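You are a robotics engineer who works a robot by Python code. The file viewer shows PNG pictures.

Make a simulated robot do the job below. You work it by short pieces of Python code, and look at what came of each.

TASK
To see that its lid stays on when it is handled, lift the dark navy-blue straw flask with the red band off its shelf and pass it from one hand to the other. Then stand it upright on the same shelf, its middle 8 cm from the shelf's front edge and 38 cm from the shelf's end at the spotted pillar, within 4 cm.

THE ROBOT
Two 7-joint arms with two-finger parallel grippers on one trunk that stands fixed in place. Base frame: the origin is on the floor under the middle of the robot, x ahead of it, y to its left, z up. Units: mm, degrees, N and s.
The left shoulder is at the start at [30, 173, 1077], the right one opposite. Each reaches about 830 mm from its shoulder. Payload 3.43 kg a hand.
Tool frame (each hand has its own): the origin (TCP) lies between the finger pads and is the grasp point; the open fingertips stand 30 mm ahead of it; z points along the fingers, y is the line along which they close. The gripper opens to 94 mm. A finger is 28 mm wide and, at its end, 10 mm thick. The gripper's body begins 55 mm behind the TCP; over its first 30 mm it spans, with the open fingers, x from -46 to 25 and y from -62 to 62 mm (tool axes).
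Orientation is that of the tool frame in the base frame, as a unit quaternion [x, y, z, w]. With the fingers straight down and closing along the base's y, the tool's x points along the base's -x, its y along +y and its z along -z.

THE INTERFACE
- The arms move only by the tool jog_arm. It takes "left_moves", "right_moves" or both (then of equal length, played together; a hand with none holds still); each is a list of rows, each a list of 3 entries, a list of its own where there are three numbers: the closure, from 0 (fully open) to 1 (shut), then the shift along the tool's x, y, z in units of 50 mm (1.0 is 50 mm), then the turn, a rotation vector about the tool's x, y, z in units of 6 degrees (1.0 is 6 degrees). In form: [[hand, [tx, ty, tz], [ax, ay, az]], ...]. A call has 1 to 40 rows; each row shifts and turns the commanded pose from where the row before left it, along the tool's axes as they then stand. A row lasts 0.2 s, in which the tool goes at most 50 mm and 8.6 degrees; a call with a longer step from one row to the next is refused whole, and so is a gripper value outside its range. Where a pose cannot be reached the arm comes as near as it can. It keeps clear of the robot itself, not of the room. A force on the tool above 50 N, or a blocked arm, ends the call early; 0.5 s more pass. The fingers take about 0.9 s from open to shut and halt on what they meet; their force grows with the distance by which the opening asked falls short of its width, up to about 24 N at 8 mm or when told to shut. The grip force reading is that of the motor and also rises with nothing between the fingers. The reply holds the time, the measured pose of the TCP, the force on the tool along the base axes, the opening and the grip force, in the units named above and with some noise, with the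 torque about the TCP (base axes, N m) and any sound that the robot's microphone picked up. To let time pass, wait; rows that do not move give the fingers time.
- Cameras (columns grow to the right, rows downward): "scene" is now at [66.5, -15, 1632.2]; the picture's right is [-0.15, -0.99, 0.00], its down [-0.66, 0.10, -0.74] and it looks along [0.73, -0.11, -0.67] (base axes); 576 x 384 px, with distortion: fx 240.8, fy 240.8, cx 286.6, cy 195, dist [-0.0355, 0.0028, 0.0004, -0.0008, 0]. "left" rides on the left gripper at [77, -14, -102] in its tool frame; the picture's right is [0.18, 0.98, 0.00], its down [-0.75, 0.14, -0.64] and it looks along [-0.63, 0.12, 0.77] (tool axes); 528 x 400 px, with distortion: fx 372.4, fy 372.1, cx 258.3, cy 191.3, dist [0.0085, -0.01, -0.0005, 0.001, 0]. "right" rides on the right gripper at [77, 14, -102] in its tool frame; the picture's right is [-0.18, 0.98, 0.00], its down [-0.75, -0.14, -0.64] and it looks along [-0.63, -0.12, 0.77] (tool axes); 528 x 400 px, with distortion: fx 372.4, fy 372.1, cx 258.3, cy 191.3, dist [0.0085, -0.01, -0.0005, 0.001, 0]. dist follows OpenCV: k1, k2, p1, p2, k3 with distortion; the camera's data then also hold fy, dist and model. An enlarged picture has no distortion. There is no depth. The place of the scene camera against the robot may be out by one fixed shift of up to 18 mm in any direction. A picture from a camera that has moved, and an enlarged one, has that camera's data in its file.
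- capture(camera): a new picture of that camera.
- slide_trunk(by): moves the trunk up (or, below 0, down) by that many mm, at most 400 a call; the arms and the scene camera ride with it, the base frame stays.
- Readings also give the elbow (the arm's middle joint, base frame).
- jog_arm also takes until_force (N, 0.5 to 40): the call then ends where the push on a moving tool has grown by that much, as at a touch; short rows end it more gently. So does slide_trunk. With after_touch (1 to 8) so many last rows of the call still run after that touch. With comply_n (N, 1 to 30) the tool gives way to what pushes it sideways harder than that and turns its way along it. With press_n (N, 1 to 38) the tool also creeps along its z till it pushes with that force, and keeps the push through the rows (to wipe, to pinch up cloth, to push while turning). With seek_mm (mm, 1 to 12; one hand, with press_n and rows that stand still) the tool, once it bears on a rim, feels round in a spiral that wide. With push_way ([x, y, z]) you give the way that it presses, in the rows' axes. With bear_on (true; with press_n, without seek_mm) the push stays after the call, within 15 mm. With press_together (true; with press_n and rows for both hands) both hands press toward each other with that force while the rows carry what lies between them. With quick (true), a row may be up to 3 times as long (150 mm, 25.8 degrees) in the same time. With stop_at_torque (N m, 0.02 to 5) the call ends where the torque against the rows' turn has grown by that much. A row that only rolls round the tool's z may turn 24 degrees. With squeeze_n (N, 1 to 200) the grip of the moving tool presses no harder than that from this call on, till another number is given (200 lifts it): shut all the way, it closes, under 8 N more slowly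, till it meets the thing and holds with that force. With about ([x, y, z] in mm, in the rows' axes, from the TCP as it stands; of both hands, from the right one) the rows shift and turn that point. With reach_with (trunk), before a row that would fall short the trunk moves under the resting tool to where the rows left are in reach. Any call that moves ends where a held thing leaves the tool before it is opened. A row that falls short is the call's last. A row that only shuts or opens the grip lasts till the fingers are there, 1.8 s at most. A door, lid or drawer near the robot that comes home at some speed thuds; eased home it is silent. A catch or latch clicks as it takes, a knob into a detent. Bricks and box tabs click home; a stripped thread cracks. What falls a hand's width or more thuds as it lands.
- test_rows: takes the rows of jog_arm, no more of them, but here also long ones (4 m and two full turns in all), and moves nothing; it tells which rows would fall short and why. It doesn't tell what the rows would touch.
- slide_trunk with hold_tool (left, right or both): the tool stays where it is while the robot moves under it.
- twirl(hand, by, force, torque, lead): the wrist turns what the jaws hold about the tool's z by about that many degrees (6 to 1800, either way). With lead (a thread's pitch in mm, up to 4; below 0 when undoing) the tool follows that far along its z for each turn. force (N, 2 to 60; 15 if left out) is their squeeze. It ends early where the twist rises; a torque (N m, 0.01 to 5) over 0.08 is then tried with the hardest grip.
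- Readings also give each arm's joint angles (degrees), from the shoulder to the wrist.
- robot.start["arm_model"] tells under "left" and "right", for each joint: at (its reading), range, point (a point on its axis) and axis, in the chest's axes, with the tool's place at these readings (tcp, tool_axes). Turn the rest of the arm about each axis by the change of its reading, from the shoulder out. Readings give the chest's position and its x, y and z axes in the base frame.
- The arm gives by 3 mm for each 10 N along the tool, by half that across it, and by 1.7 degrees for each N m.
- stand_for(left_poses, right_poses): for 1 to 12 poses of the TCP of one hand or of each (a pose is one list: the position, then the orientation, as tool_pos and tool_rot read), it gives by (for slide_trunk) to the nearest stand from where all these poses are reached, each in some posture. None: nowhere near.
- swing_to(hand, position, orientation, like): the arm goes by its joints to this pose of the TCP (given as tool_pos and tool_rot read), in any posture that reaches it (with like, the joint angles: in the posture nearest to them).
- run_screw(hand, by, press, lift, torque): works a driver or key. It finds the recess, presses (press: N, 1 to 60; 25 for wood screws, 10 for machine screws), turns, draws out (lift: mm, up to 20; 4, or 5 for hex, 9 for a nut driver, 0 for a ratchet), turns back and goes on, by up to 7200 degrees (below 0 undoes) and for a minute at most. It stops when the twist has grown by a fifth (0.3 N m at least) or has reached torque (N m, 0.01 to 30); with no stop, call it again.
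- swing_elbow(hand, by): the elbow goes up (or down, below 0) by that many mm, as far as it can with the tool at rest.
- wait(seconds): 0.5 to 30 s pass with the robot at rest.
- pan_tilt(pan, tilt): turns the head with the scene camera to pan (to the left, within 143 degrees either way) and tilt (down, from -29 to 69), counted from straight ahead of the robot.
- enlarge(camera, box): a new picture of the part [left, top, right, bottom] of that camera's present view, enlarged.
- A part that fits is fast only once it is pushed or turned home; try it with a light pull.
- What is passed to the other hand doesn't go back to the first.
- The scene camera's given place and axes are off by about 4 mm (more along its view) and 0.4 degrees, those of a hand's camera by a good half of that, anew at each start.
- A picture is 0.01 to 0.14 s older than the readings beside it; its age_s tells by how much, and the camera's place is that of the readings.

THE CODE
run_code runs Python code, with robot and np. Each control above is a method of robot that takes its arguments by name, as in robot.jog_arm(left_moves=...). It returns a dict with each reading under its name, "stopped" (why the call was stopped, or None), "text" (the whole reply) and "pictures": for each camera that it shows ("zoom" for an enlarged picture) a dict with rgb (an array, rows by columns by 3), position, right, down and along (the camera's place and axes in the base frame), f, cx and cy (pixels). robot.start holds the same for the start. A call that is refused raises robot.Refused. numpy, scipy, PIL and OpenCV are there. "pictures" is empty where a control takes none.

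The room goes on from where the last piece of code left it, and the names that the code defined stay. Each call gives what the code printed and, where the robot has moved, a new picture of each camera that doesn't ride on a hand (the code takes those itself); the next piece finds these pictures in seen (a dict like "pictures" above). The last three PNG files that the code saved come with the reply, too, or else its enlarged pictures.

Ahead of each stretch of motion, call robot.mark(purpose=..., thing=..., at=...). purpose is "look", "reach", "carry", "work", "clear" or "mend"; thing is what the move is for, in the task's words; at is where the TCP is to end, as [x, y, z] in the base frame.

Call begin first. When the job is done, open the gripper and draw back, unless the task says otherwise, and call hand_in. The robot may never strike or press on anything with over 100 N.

Request:
begin()

```text
The code runs in /workdir/runs/start0.
time: 0.0
left_tool_pos: [410.2, 229.2, 1155.8]
left_tool_rot: [0.0, 1.0, 0.0, 0.0]
left_wrist_force: [0.4, 0.4, -0.5]
left_moment: [0.0, 0.02, -0.01]
left_finger_gap: 94.0
left_gripper_force: 0.1
left_joint angles: [-4.6, 8.8, 2.4, 93.0, -20.5, 81.3, 10.7]
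left_elbow: [115.1, 272.1, 1375.3]
right_tool_pos: [466.6, -79.1, 1144.1]
right_tool_rot: [0.0, 1.0, 0.0, 0.0]
right_wrist_force: [-0.3, -0.6, -0.6]
right_moment: [-0.01, -0.01, 0.0]
right_finger_gap: 93.8
right_gripper_force: 0.0
right_joint angles: [-22.5, 26.8, 0.2, 79.6, -18.7, 82.1, 26.7]
right_elbow: [194.7, -203.3, 1355.9]
trunk travel left (down, up): [-194.0, 216.0]
chest position: [0.1, 0.8, 1076.1]
chest axes: [[1.0, -0.0002, 0.0], [0.0002, 1.0, 0.0], [0.0, 0.0, 1.0]]
head pan, tilt: [-8.8, 42.2]
at 0 s; pictures: scene
```

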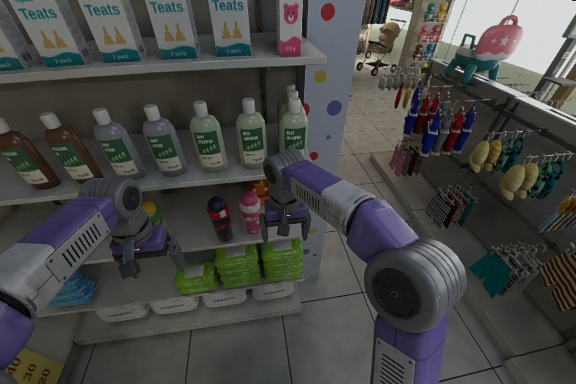

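```python
import json
from PIL import Image
print({k:v for k,v in robot.start.items() if k not in('pictures','text')})
def save(p,name,scale=1):
    im=Image.fromarray(p['rgb'])
    if scale!=1: im=im.resize((int(im.width*scale),int(im.height*scale)),Image.LANCZOS)
    im.save(name)
def info(p): return {k:(np.round(v,4).tolist() if not isinstance(v,str) else v) for k,v in p.items() if k!='rgb'}
s0=robot.capture(camera='scene')['pictures']['scene']; print(info(s0)); save(s0,'s0.png',2.5)
z=robot.enlarge(camera='scene',box=[130,150,330,283])['pictures']['zoom']; print(info(z),z['rgb'].shape); save(z,'z0.png')
l0=robot.capture(camera='left')['pictures']['left']; r0=robot.capture(camera='right')['pictures']['right']
Image.fromarray(np.hstack([l0['rgb'],r0['rgb']])).save('lr.png'); print(info(l0),info(r0))
```

```text
{'stopped': None, 'time': 0.0, 'left_tool_pos': [410.2, 229.2, 1155.8], 'left_tool_rot': [0.0, 1.0, 0.0, 0.0], 'left_wrist_force': [0.4, 0.4, -0.5], 'left_moment': [0.0, 0.02, -0.01], 'left_finger_gap': 94.0, 'left_gripper_force': 0.1, 'left_joint angles': [-4.6, 8.8, 2.4, 93.0, -20.5, 81.3, 10.7], 'left_elbow': [115.1, 272.1, 1375.3], 'right_tool_pos': [466.6, -79.1, 1144.1], 'right_tool_rot': [0.0, 1.0, 0.0, 0.0], 'right_wrist_force': [-0.3, -0.6, -0.6], 'right_moment': [-0.01, -0.01, 0.0], 'right_finger_gap': 93.8, 'right_gripper_force': 0.0, 'right_joint angles': [-22.5, 26.8, 0.2, 79.6, -18.7, 82.1, 26.7], 'right_elbow': [194.7, -203.3, 1355.9], 'trunk travel left (down, up)': [-194.0, 216.0], 'chest position': [0.1, 0.8, 1076.1], 'chest axes': [[1.0, -0.0002, 0.0], [0.0002, 1.0, 0.0], [0.0, 0.0, 1.0]], 'head pan, tilt': [-8.8, 42.2], 'arm_model': {'left': {'at': [-4.62, 8.82, 2.43, 93.03, -20.53, 81.29, 10.7], 'range': [[-129.0, 129.0], [-84.0, 118.0], [-147.0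, 147.0], [2.0, 147.0], [-164.0, 164.0], [-115.0, 115.0], [-172.0, 172.0]], 'point': [[30.0, 119.2, -148.5], [30.0, 173.4, 0.0], [44.8, 205.1, 90.2], [114.1, 273.0, 297.0], [213.8, 266.8, 315.5], [410.4, 229.5, 284.8], [410.4, 229.6, 214.8]], 'axis': [[0.0, 0.3429, 0.9394], [0.0806, 0.9363, -0.3418], [-0.1529, -0.3272, -0.9325], [0.1222, 0.9301, -0.3464], [-0.9712, 0.184, 0.1513], [0.1862, 0.9825, 0.0002], [-0.0001, -0.0002, 1.0]], 'slides': [False, False, False, False, False, False, False], 'tcp': [410.4, 229.6, 79.8], 'tool_axes': [[-1.0, 0.0005, -0.0001], [0.0005, 1.0, 0.0002], [0.0001, 0.0002, -1.0]]}, 'right': {'at': [-22.53, 26.76, 0.23, 79.56, -18.71, 82.14, 26.71], 'range': [[-129.0, 129.0], [-84.0, 118.0], [-147.0, 147.0], [2.0, 147.0], [-164.0, 164.0], [-115.0, 115.0], [-172.0, 172.0]], 'point': [[30.0, -119.2, -148.5], [30.0, -173.4, 0.0], [70.2, -187.4, 86.9], [193.3, -202.9, 278.7], [286.8, -168.6, 299.0], [465.9, -78.5, 271.3], [465.9, -78.5, 201.3]], 'axis': [[0.0, 0.3429, -0.9394], [-0.3831, 0.8677, 0.3167], [0.416, -0.1441, 0.8979], [-0.3864, 0.8658, 0.3179], [0.885, 0.4451, -0.1367], [-0.4493, 0.8934, 0.0001], [0.0, 0.0001, -1.0]], 'slides': [False, False, False, False, False, False, False], 'tcp': [465.9, -78.5, 66.3], 'tool_axes': [[-1.0, 0.0001, 0.0], [0.0001, 1.0, 0.0001], [0.0, 0.0001, -1.0]]}}}
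{'position': [66.5, -15.0, 1632.2], 'right': [-0.1539, -0.9881, 0.0], 'down': [-0.6641, 0.1035, -0.7405], 'along': [0.7316, -0.114, -0.6721], 'f': 240.8, 'cx': 286.6, 'cy': 195.0, 'fy': 240.8, 'dist': [-0.0355, 0.0028, 0.0004, -0.0008, 0.0], 'model': 'radial', 'age_s': 0.05}
{'position': [66.5, -15.0, 1632.2], 'right': [-0.1539, -0.9881, 0.0], 'down': [-0.6641, 0.1035, -0.7405], 'along': [0.7316, -0.114, -0.6721], 'f': 682.8, 'cx': 451.9, 'cy': 129.7, 'age_s': 0.05} (384, 576, 3)
{'position': [334.9, 216.5, 1259.5], 'right': [-0.1839, 0.9829, -0.0003], 'down': [0.7536, 0.1412, 0.6419], 'along': [0.631, 0.1178, -0.7668], 'f': 372.4, 'cx': 258.3, 'cy': 191.3, 'fy': 372.1, 'dist': [0.0085, -0.01, -0.0005, 0.001, 0.0], 'model': 'radial', 'age_s': 0.047} {'position': [388.7, -64.2, 1245.2], 'right': [0.1844, 0.9828, -0.0005], 'down': [0.7535, -0.1411, 0.6421], 'along': [0.631, -0.1188, -0.7666], 'f': 372.4, 'cx': 258.3, 'cy': 191.3, 'fy': 372.1, 'dist': [0.0085, -0.01, -0.0005, 0.001, 0.0], 'model': 'radial', 'age_s': 0.034}
at 0 s; pictures: s0.png, z0.png, lr.png
```

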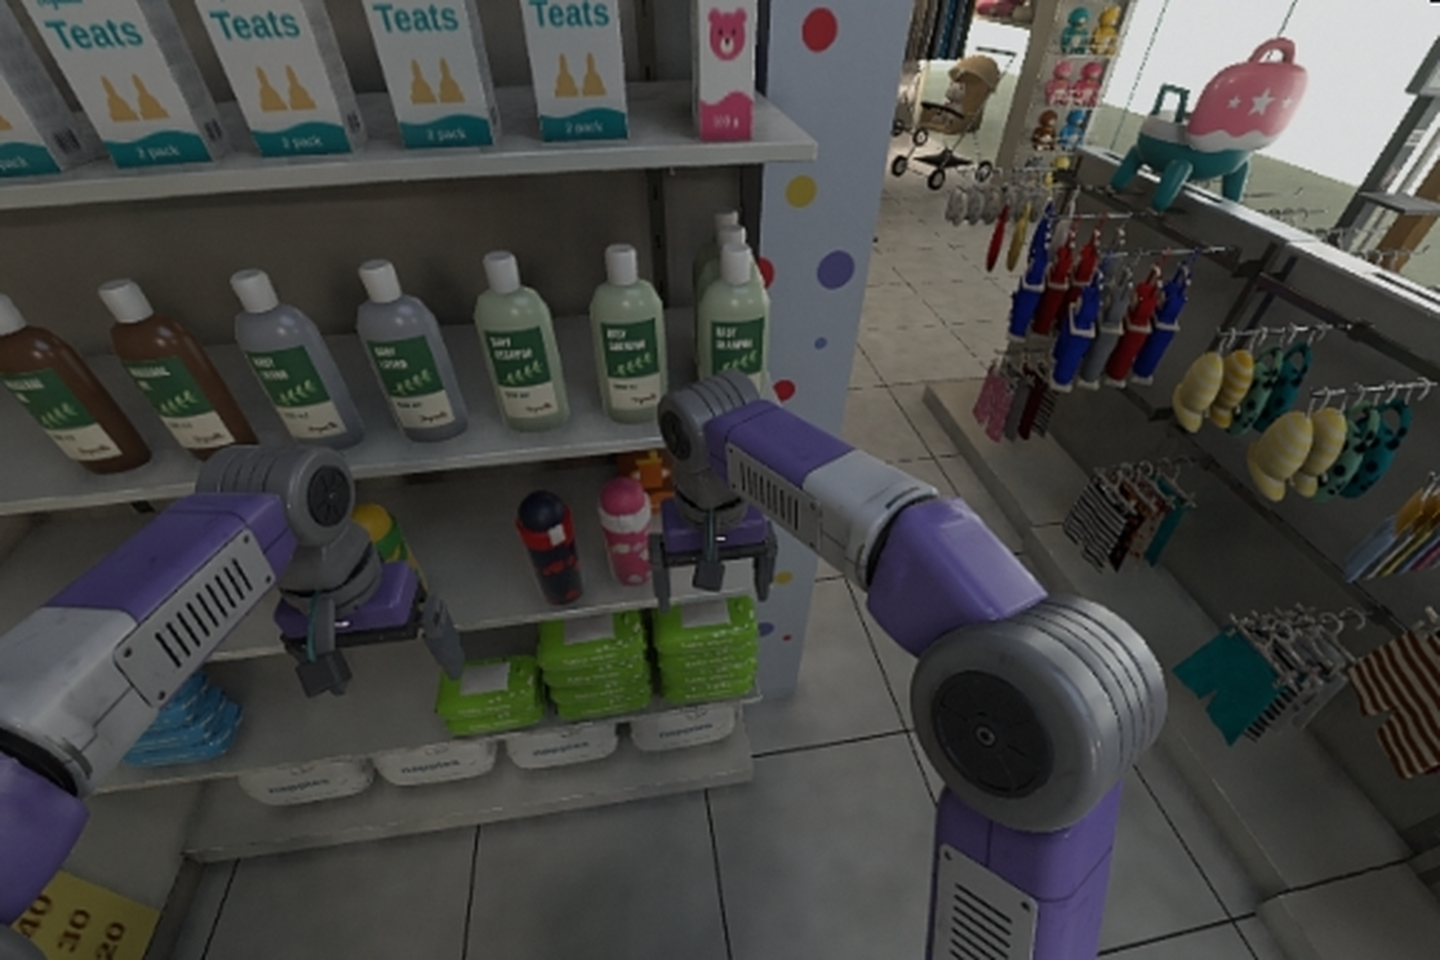

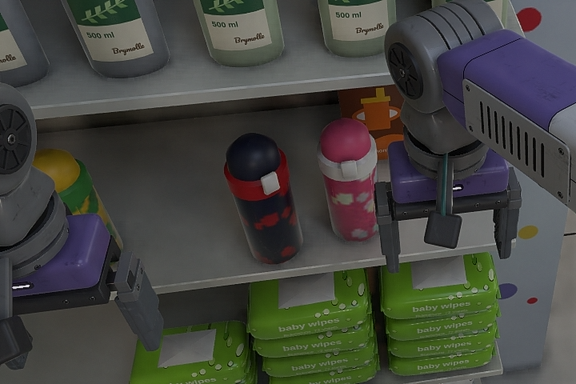

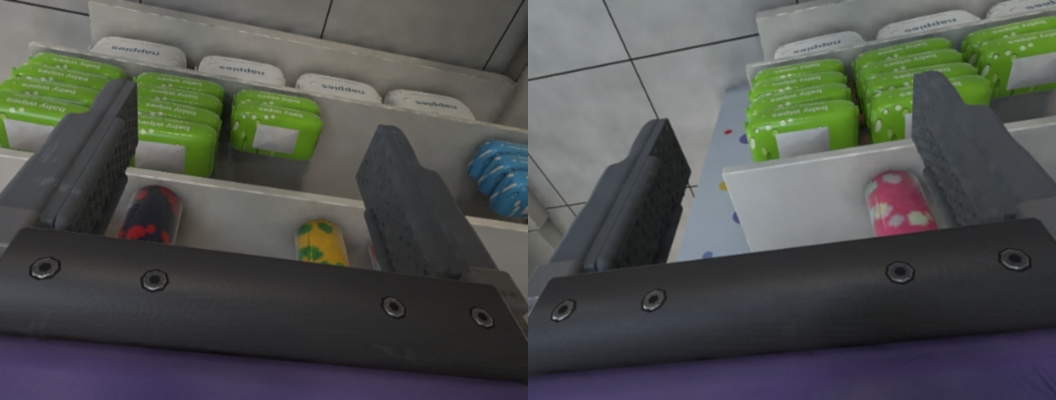

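```python
import cv2
def ray(p,u,v):
    if 'dist' in p:
        K=np.array([[p['f'],0,p['cx']],[0,p.get('fy',p['f']),p['cy']],[0,0,1]])
        x,y=cv2.undistortPoints(np.array([[[u,v]]],float),K,np.array(p['dist'],float))[0,0]
    else: x,y=(u-p['cx'])/p['f'],(v-p['cy'])/p['f']
    d=x*np.array(p['right'])+y*np.array(p['down'])+np.array(p['along'])
    return np.array(p['position'],float),d/np.linalg.norm(d)
def tri(*rs):
    A=np.zeros((3,3));b=np.zeros(3)
    for o,d in rs:
        M=np.eye(3)-np.outer(d,d);A+=M;b+=M@o
    X=np.linalg.solve(A,b)
    return X.round(1),[round(float(np.linalg.norm(np.cross(X-o,d))),1) for o,d in rs]
def proj(p,X):
    X=np.atleast_2d(np.array(X,float))-np.array(p['position'])
    c=np.stack([X@np.array(p['right']),X@np.array(p['down']),X@np.array(p['along'])],1)
    K=np.array([[p['f'],0,p['cx']],[0,p.get('fy',p['f']),p['cy']],[0,0,1]])
    return cv2.projectPoints(c,np.zeros(3),np.zeros(3),K,np.array(p.get('dist',[0]*5),float))[0][:,0]
def onp(r,axis,val):
    o,d=r; return (o+d*(val-o[axis])/d[axis]).round(1)
za=robot.enlarge(camera='scene',box=[190,180,290,247])['pictures']['zoom']; save(za,'za.png',2)
zb=robot.enlarge(camera='scene',box=[240,200,340,267])['pictures']['zoom']; save(zb,'zb.png',2)
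Image.fromarray(np.vstack([l0['rgb'][:300],r0['rgb'][:300]])).resize((528*2,1200),Image.LANCZOS).save('lr.png')
```

```text
at 0 s; pictures: za.png, zb.png, lr.png
```

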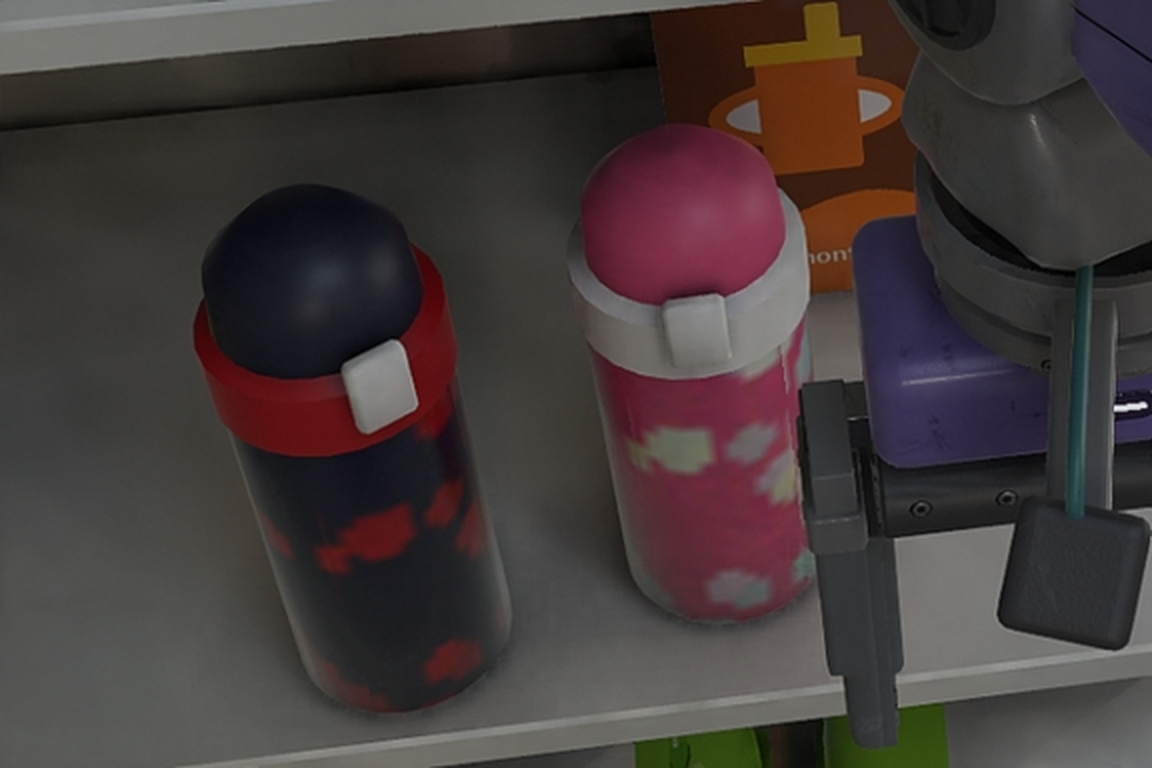

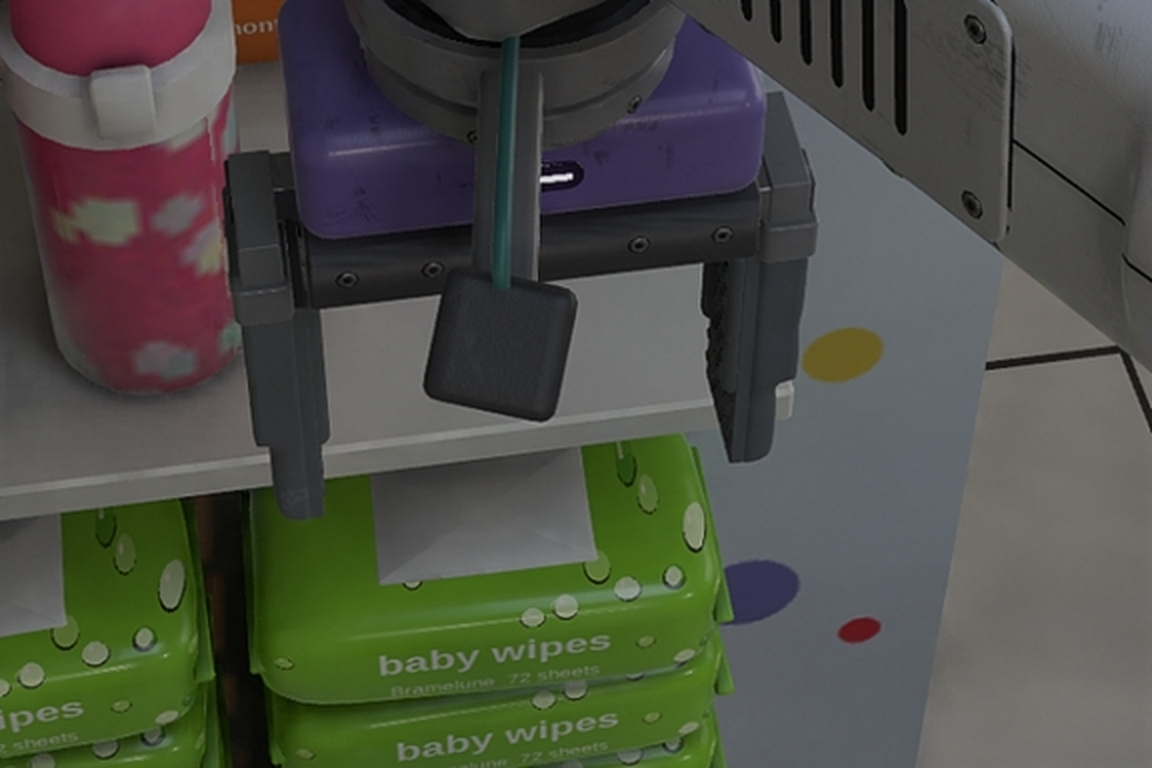

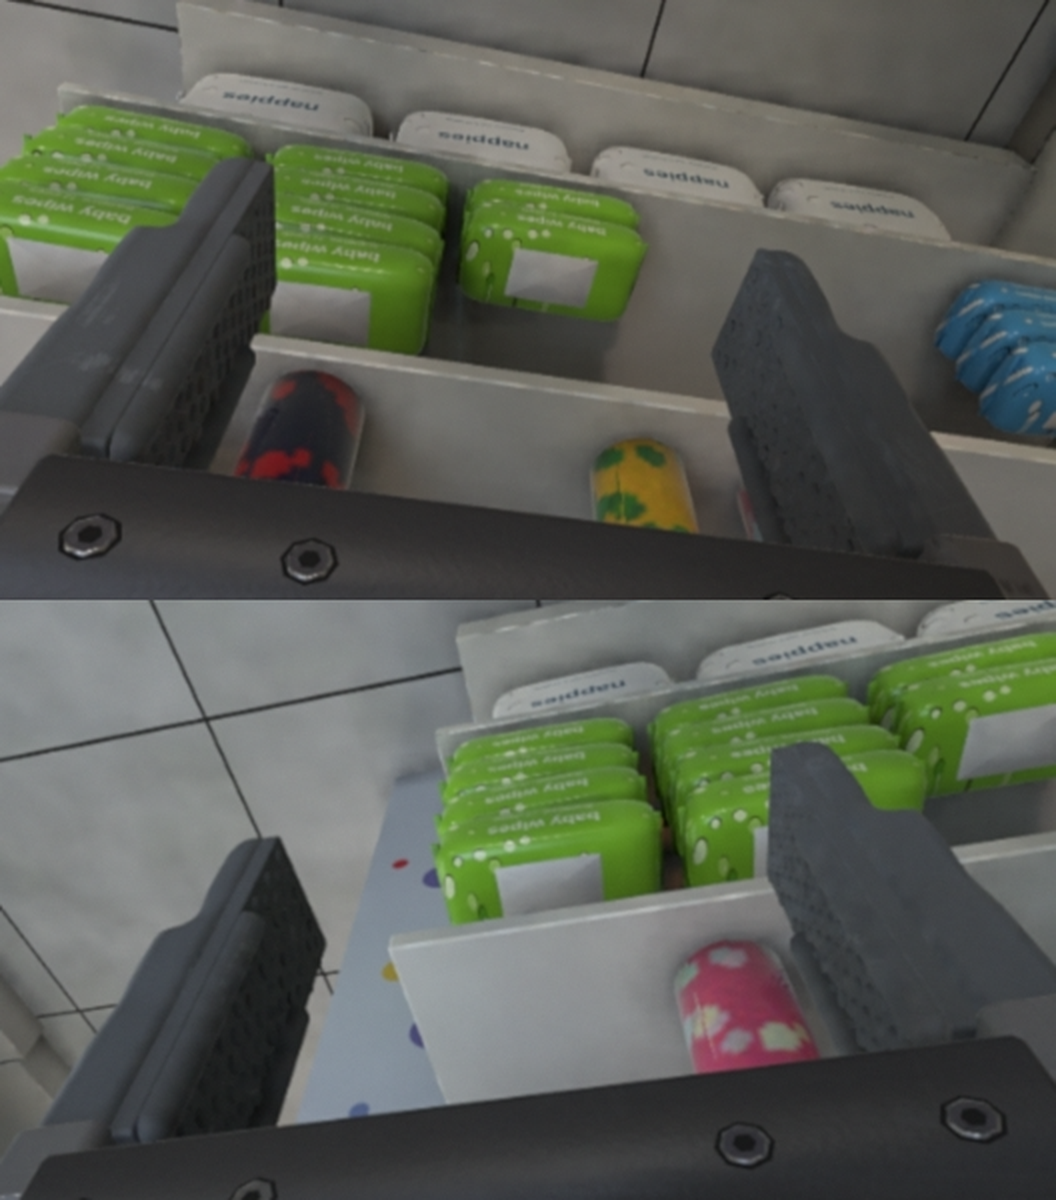

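```python
zr=robot.enlarge(camera='right',box=[170,110,346,243])['pictures']['zoom']; save(zr,'zr.png',2)
zl=robot.enlarge(camera='left',box=[100,130,276,263])['pictures']['zoom']; save(zl,'zl.png',2)
print(zr['rgb'].shape)
print('corner',tri(ray(r0,195,172),ray(zb,793/2,386/2)))
print('red dot',tri(ray(r0,200,131.5),ray(zb,859/2,629/2)))
def plane(p,a,b):
    o,d1=ray(p,*a);o,d2=ray(p,*b);n=np.cross(d1,d2);return n/np.linalg.norm(n),o
def edge(pl,y):
    A=np.array([n for n,o in pl]);b=np.array([n@o for n,o in pl])
    xz=np.linalg.lstsq(A[:,[0,2]],b-A[:,1]*y,rcond=None)[0]; X=np.array([xz[0],y,xz[1]]);return X.round(1),(A@X-b).round(1)
pl=[plane(l0,(128,172),(526,228)),plane(r0,(197,172.5),(526,120.5)),plane(za,(100,382),(575,322.5))]
for y in(-150,0,200,300):print(edge(pl,y))
zc=robot.enlarge(camera='scene',box=[0,150,200,283])['pictures']['zoom']; save(zc,'zc.png',2)
```

```text
(399, 528, 3)
corner (array([ 661.1, -199.7,  858.6]), [1.3, 1.3])
red dot (array([ 874.4, -316.6,  367.2]), [0.0, 0.0])
(array([ 637.1, -150. ,  891.5]), array([-0.6, -0.4, -0.9]))
(array([633.9,   0. , 894.9]), array([-0.4, -0.3, -0.6]))
(array([629.8, 200. , 899.5]), array([-0.1, -0.1, -0.2]))
(array([627.7, 300. , 901.8]), array([-0., -0., -0.]))
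at 0 s; pictures: zr.png, zl.png, zc.png
```

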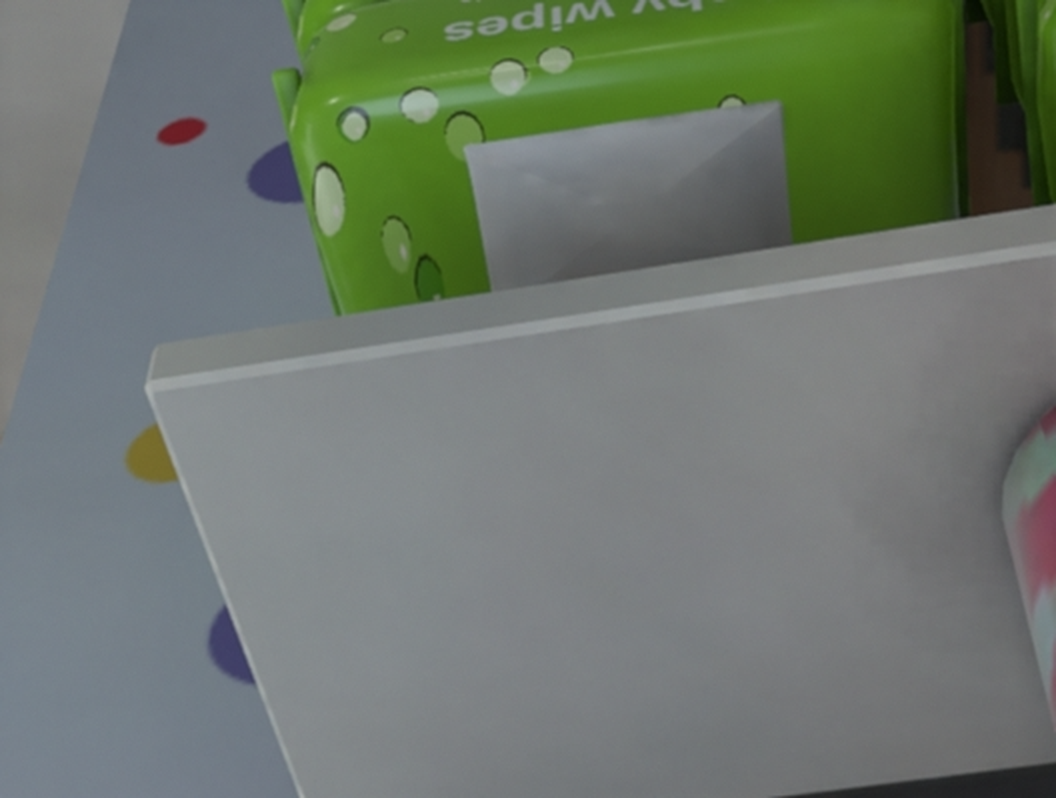

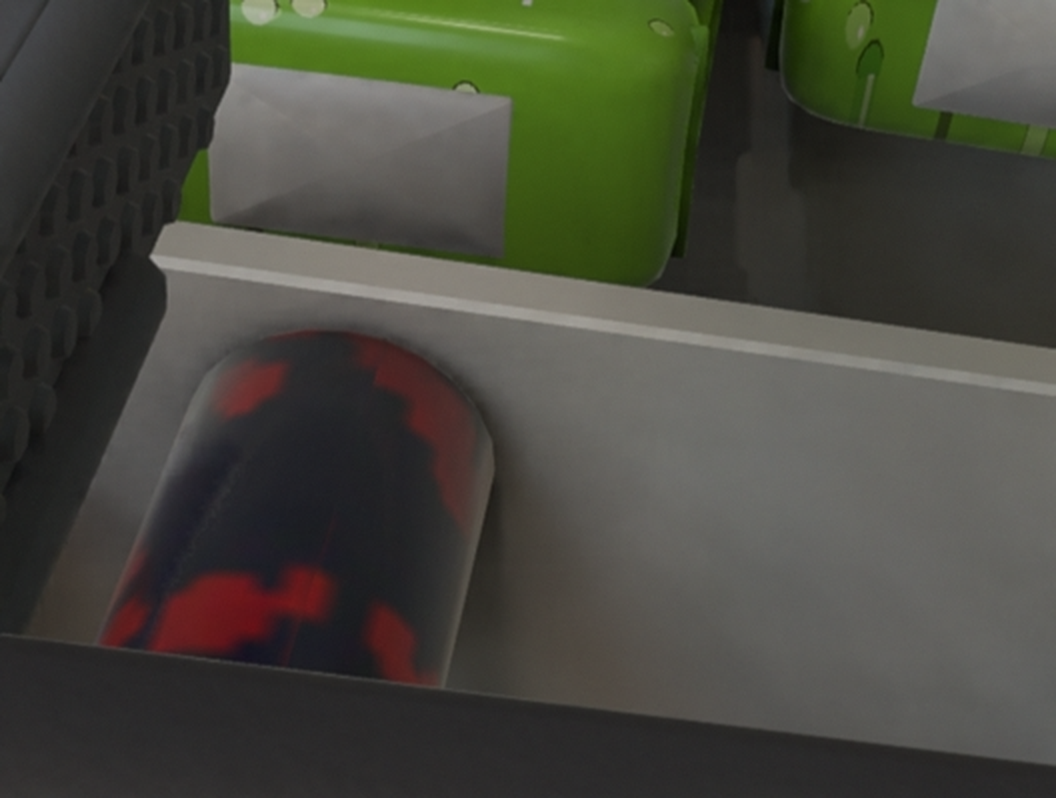

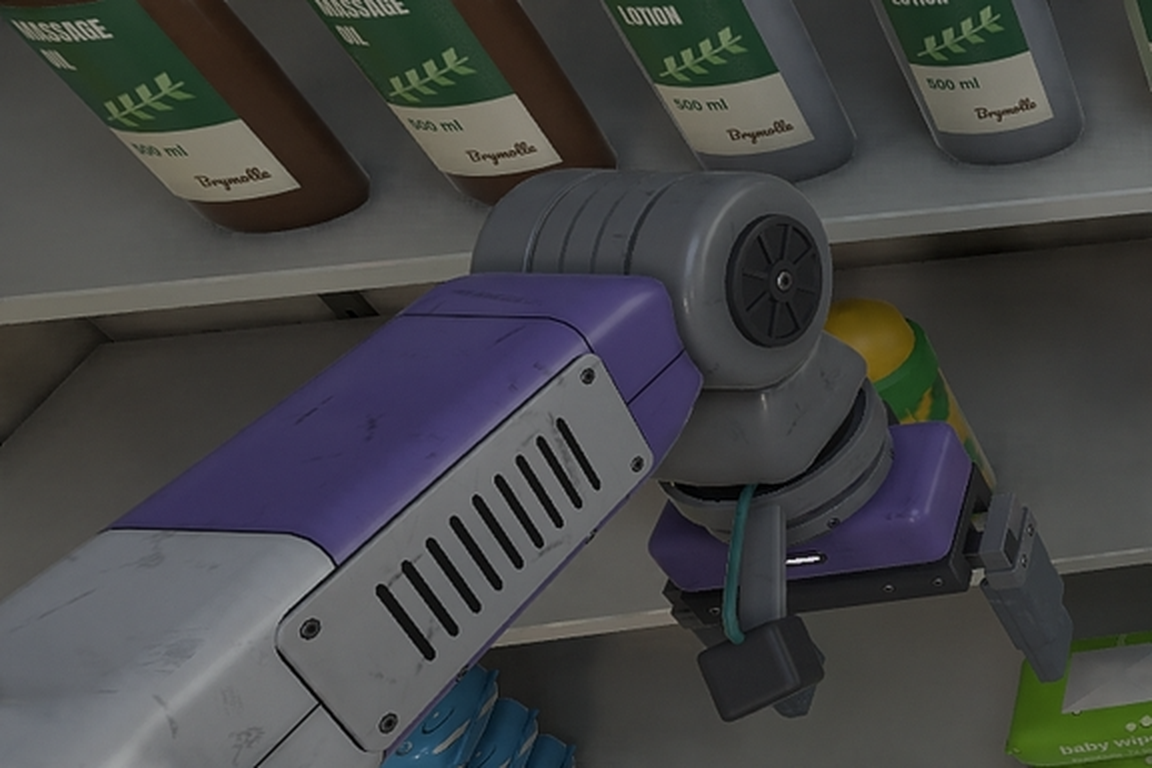

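```python
zd=robot.enlarge(camera='scene',box=[165,232,315,332])['pictures']['zoom']; save(zd,'zd.png',2)
zl2=robot.enlarge(camera='left',box=[0,0,340,257])['pictures']['zoom']; save(zl2,'zl2.png',2)
zr2=robot.enlarge(camera='right',box=[188,0,528,257])['pictures']['zoom']; save(zr2,'zr2.png',2)
```

```text
at 0 s; pictures: zd.png, zl2.png, zr2.png
```

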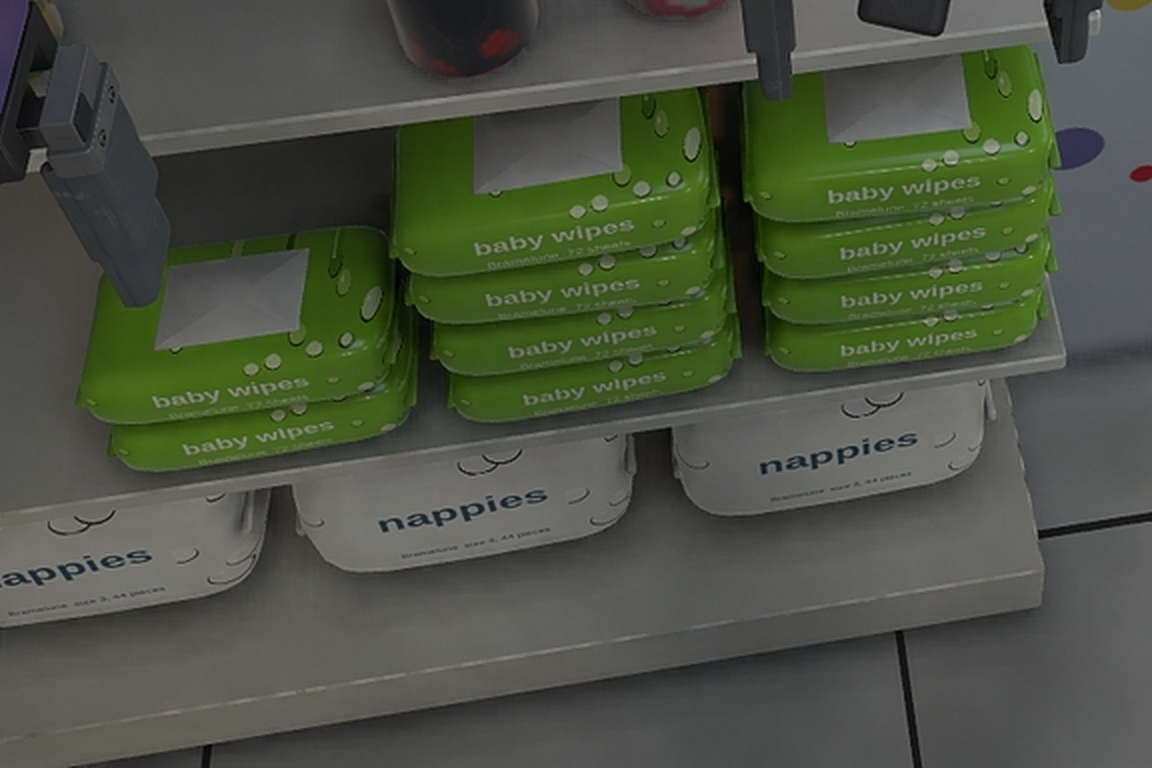

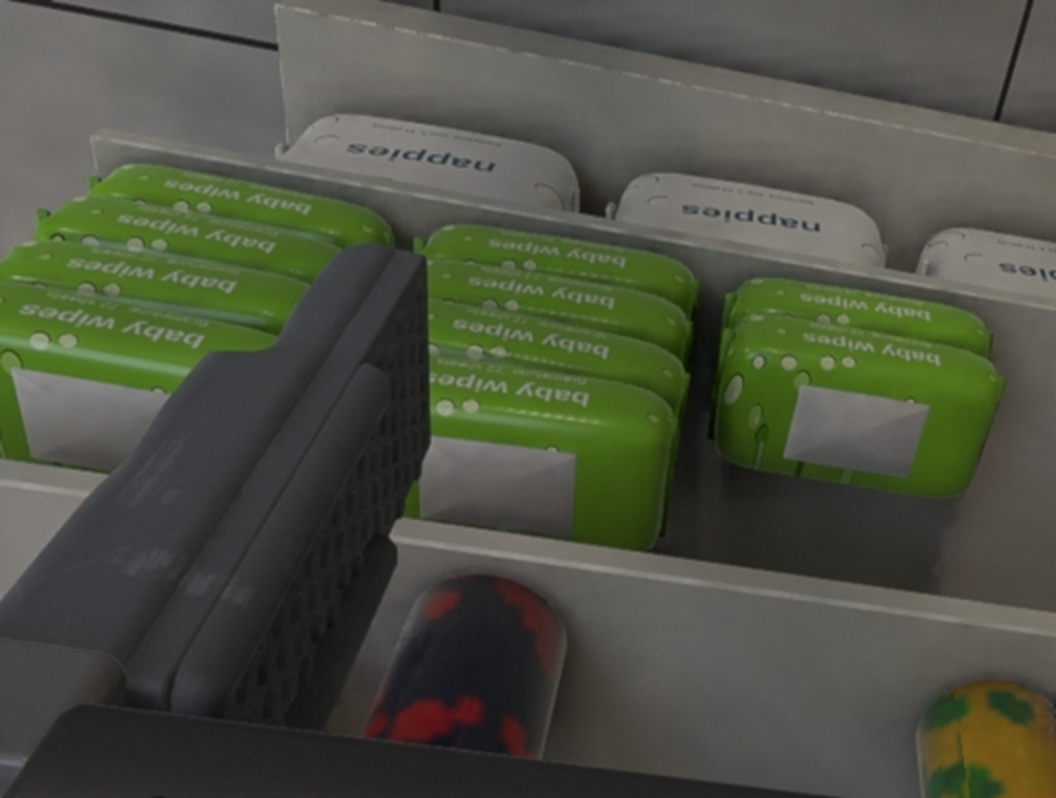

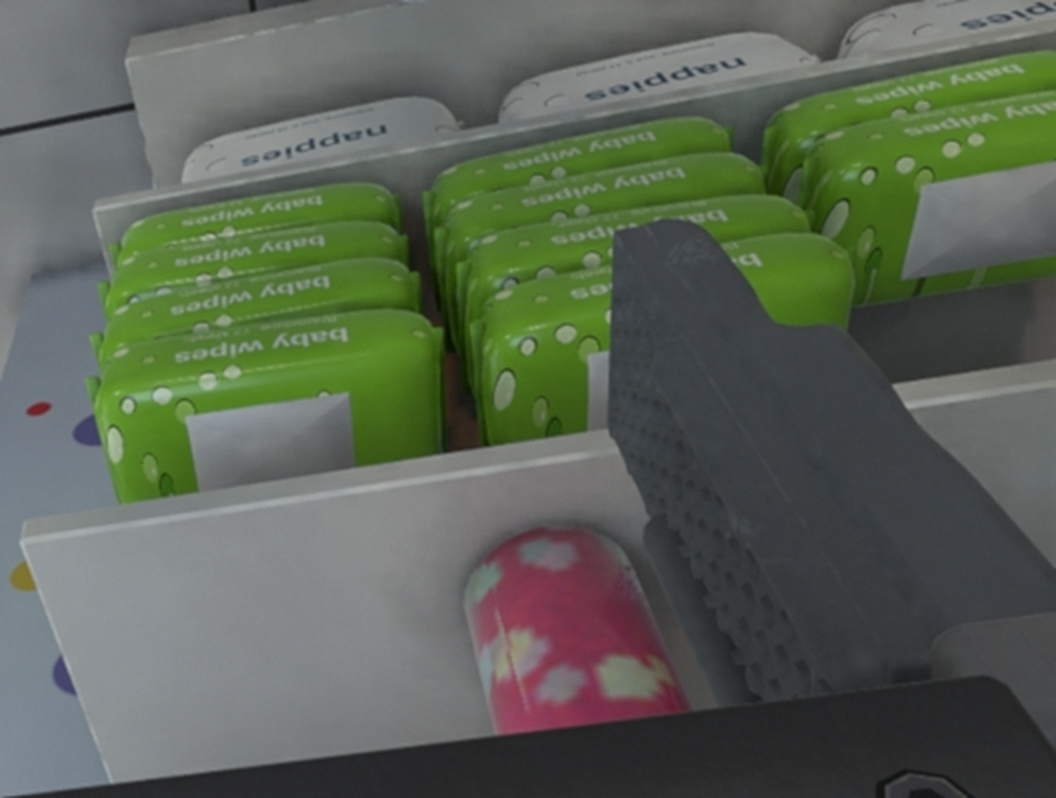

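```python
from scipy.optimize import least_squares
from scipy.spatial.transform import Rotation as Rot, Slerp
def h(p,u,v): return (p,u/2-0.25,v/2-0.25)
S,L,R=0,1,2
pts={
'lab1a':[(S,h(zd,972,128)),(L,h(zl2,11,368)),(R,h(zr2,186,416))],
'lab1b':[(S,h(zd,829,143)),(R,h(zr2,349,394))],
'lab3a':[(S,h(zd,300,330)),(L,h(zl2,801,385)),(R,h(zr2,921,185))],
'lab3b':[(S,h(zd,309,248)),(L,h(zl2,783,459)),(R,h(zr2,902,278))],
'lab3c':[(S,h(zd,154,349)),(L,h(zl2,930,405))],
'lab2':[(S,h(zd,473,194)),(L,h(zl2,576,453))],
'dot1':[(S,h(zd,929,165)),(L,h(zl2,68,341)),(R,h(zr2,232,373))],
'dot3':[(S,h(zd,251,369)),(L,h(zl2,849,362)),(R,h(zr2,976,140))],
'c2':[(S,h(zd,1066,355)),(L,h(zl2,91,138)),(R,h(zr2,94,209))],
'c1':[(S,h(zd,1044,567)),(L,h(zl2,276,6)),(R,h(zr2,126,59))],
'c3':[(S,h(zb,793,386)),(R,h(zr,147,388))],
'red':[(S,h(zb,859,629)),(R,h(zr,182,131))],
'fl':[(S,h(za,334,559)),(L,h(zl,305,590))],
'rs1':[(S,h(zb,347,279)),(R,(r0,486,259))],'rs2':[(S,h(zb,433,269)),(R,(r0,372,272))],'rs3':[(S,h(zb,639,243)),(R,(r0,125,299))],'rs4':[(S,h(zb,722,234)),(R,(r0,35,309))],
'ls4':[(S,h(zc,937,582)),(L,(l0,45,268))],'ls3':[(S,h(zc,888,588)),(L,(l0,154.5,280))],'ls1':[(S,h(zc,715,610)),(L,(l0,482,317))],
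}
edgeobs=[(S,h(za,250,760)),(S,h(za,1140,650)),(S,h(zc,510,630)),(S,h(zc,1140,545)),(L,h(zl,165,262)),(L,h(zl,1050,388)),(R,h(zr,160,385)),(R,h(zr,1050,251)),(R,h(zr2,1050,382)),(L,h(zl2,5,484)),(L,(l0,526,229))]
names=list(pts)
X0=np.array([tri(*[ray(*o) for c,o in pts[n]])[0] for n in names])
def cray(x,c,o):
    p,d=ray(*o); return p+x[c*6:c*6+3], Rot.from_rotvec(np.radians(x[c*6+3:c*6+6])).apply(d)
def res(x):
    r=[]
    P=x[21:].reshape(-1,3)
    for n,X in zip(names,P):
        for c,o in pts[n]:
            p,d=cray(x,c,o); v=X-p; r+=list(np.cross(v/np.linalg.norm(v),d)/0.001)
    ex,ez,sl=x[18:21]
    e0=np.array([ex,0,ez]);ed=np.array([sl,1,0])
    for c,o in edgeobs:
        p,d=cray(x,c,o); n=np.cross(ed,e0-p);n/=np.linalg.norm(n); r.append(n@d/0.001)
    D=dict(zip(names,P))
    r+=[(D['c3'][2]-ez)/1]
    for a in '134': r+=list(((D['rs'+a]-[466.3,-78.8,1143.5])-(D['ls'+a]-[410.3,229.4,1155.8]))/1.5)
    r+=[(D['rs'+a][0]-466.3+25)/2 for a in '14']
    r+=list(x[0:3]/10)+list(x[3:6]/0.4)+list(x[6:9]/2.5)+list(x[9:12]/0.25)+list(x[12:15]/2.5)+list(x[15:18]/0.25)
    return np.array(r)
sol=least_squares(res,np.r_[np.zeros(18),660,860,0,X0.ravel()]);xs=sol.x
print(sol.cost,xs[:18].reshape(3,6).round(2),xs[18:21])
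print('sd',np.sqrt(np.diag(np.linalg.inv(sol.jac.T@sol.jac)))[:21].round(2))
for n,X in zip(names,xs[21:].reshape(-1,3)):print(n,X.round(1))
```

```text
15.089319479113271 [[ 5.32 -4.35  6.01 -0.01  0.27  0.02]
 [-2.85  0.64 -0.89  0.02  0.03  0.05]
 [ 1.03 -0.37  0.51 -0.07 -0.19 -0.01]] [ 6.85804685e+02  8.31318761e+02 -3.93375306e-03]
sd [1.98 2.42 2.29 0.15 0.16 0.15 1.33 1.8  1.79 0.14 0.16 0.14 1.18 1.8
 1.79 0.16 0.16 0.15 4.62 6.1  0.  ]
lab1a [ 710.2 -144.1  705. ]
lab1b [716.4 -55.9 699.5]
lab3a [711.2 287.1 580.3]
lab3b [767.4 285.  584.9]
lab3c [707.8 374.1 585.3]
lab2 [707.4 157.2 706.6]
dot1 [ 693.4 -115.6  696.7]
dot3 [692.3 315.9 574.1]
c2 [ 683.3 -210.1  455.4]
c1 [ 683.7 -210.1   96.9]
c3 [ 686.7 -212.   831.4]
red [ 914.8 -336.2  305.5]
fl [691.6 145.5 925.2]
rs1 [ 441.6  -37.9 1207.7]
rs2 [ 441.   -55.6 1208.2]
rs3 [ 442.3  -98.9 1207. ]
rs4 [ 442.  -116.4 1207.3]
ls4 [ 386.5  191.8 1219.9]
ls3 [ 386.6  209.4 1219.7]
ls1 [ 386.1  269.9 1220.1]
at 0 s; pictures: none, as the robot has not moved
```

```python
def fix(p,c):
    q=dict(p);Rm=Rot.from_rotvec(np.radians(xs[c*6+3:c*6+6]))
    q['position']=np.array(p['position'])+xs[c*6:c*6+3]
    for k in('right','down','along'):q[k]=Rm.apply(p[k])
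    return q
ZA,ZL,ZR2,ZC,S0,ZL2,L0=fix(za,S),fix(zl,L),fix(zr2,R),fix(zc,S),fix(s0,S),fix(zl2,L),fix(l0,L)
def cylfit(obs,c0):
    def f(c):
        r=[]
        for o in obs:
            p,d=ray(*o);d2=d[:2]/np.linalg.norm(d[:2]);v=c[:2]-p[:2];r.append(abs(v[0]*d2[1]-v[1]*d2[0])-c[2])
        return r
    s=least_squares(f,c0);return s.x.round(1),s.fun.round(1)
print('flask',cylfit([h(ZA,236,450),h(ZA,298,650),h(ZA,461,400),h(ZA,511,610),h(ZL,198,390),h(ZL,102,640),h(ZL,494,470),h(ZL,446,680)],[730,140,35]))
print('base front',onp(ray(*h(ZA,400,712)),2,831),onp(ray(*h(ZL,340,330)),2,831))
print('pink base',onp(ray(*h(ZA,725,622)),2,831),onp(ray(*h(ZR2,545,528)),2,831))
print('yellow base',onp(ray(*h(ZL2,990,681)),2,831), onp(ray(L0,369,245),2,831))
print('upper shelf bottom edge',onp(ray(*h(ZA,0,75)),0,686),onp(ray(*h(ZA,700,4)),0,686),onp(ray(*h(ZC,0,326)),0,686),'top',onp(ray(*h(ZC,0,299)),0,686))
print('top shelf corner',onp(ray(S0,816/2.5,143/2.5),1,-211))
print('back',onp(ray(*h(ZA,300,102)),2,831))
def draw(p,circs,name,sc=2):
    im=cv2.resize(p['rgb'],None,fx=sc,fy=sc,interpolation=cv2.INTER_CUBIC)
    im=np.clip(im*1.6,0,255).astype(np.uint8)
    t=np.linspace(0,2*np.pi,60)
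    for x,y,z_,r in circs:
        uv=(proj(p,np.c_[x+r*np.cos(t),y+r*np.sin(t),z_+0*t])+.5)*sc-.5
        cv2.polylines(im,[uv.round().astype(np.int32)],False,(0,255,0),1)
    Image.fromarray(im).save(name)
```

```text
flask (array([727.3, 137.2,  37.3]), array([-0.2,  0.4, -0.1,  0.3,  0.2, -0.4, -0.2, -0. ]))
base front [698.1 140.2 831. ] [699.1 133.4 831. ]
pink base [720.9  23.  831. ] [722.   20.3 831. ]
yellow base [722.9 388.5 831. ] [765.9 490.1 831. ]
upper shelf bottom edge [ 686.   193.6 1148. ] [ 686.     2.  1149.4] [ 686.   760.7 1145.7] top [ 686.   747.1 1163.8]
top shelf corner [ 686.9 -211.  1498.4]
back [1043.5  196.   831. ]
at 0 s; pictures: none, as the robot has not moved
```

```python
cx_,cy_=731,137.5
print('band bottom front',onp(ray(*h(ZA,330,455)),0,cx_-39),'band top front',onp(ray(*h(ZA,310,398)),0,cx_-39))
print('button',onp(ray(*h(ZA,380,385)),0,cx_-42))
draw(ZA,[(cx_,cy_,831,33),(cx_,cy_,838,37),(cx_,cy_,975,37),(cx_,cy_,975,40),(cx_,cy_,1002,40),(cx_,cy_,1025,30),(cx_,cy_,1045,3)],'o1.png')
draw(ZL,[(cx_,cy_,831,33),(cx_,cy_,838,37),(cx_,cy_,900,37)],'o2.png')
print(robot.start['text'])
```

```text
band bottom front [692.  137.4 975.2] band top front [ 692.   138.5 1002.3]
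button [ 689.   115.8 1007.7]
time: 0.0
left_tool_pos: [410.2, 229.2, 1155.8]
left_tool_rot: [0.0, 1.0, 0.0, 0.0]
left_wrist_force: [0.4, 0.4, -0.5]
left_moment: [0.0, 0.02, -0.01]
left_finger_gap: 94.0
left_gripper_force: 0.1
left_joint angles: [-4.6, 8.8, 2.4, 93.0, -20.5, 81.3, 10.7]
left_elbow: [115.1, 272.1, 1375.3]
right_tool_pos: [466.6, -79.1, 1144.1]
right_tool_rot: [0.0, 1.0, 0.0, 0.0]
right_wrist_force: [-0.3, -0.6, -0.6]
right_moment: [-0.01, -0.01, 0.0]
right_finger_gap: 93.8
right_gripper_force: 0.0
right_joint angles: [-22.5, 26.8, 0.2, 79.6, -18.7, 82.1, 26.7]
right_elbow: [194.7, -203.3, 1355.9]
trunk travel left (down, up): [-194.0, 216.0]
chest position: [0.1, 0.8, 1076.1]
chest axes: [[1.0, -0.0002, 0.0], [0.0002, 1.0, 0.0], [0.0, 0.0, 1.0]]
head pan, tilt: [-8.8, 42.2]
at 0 s; pictures: o1.png, o2.png
```

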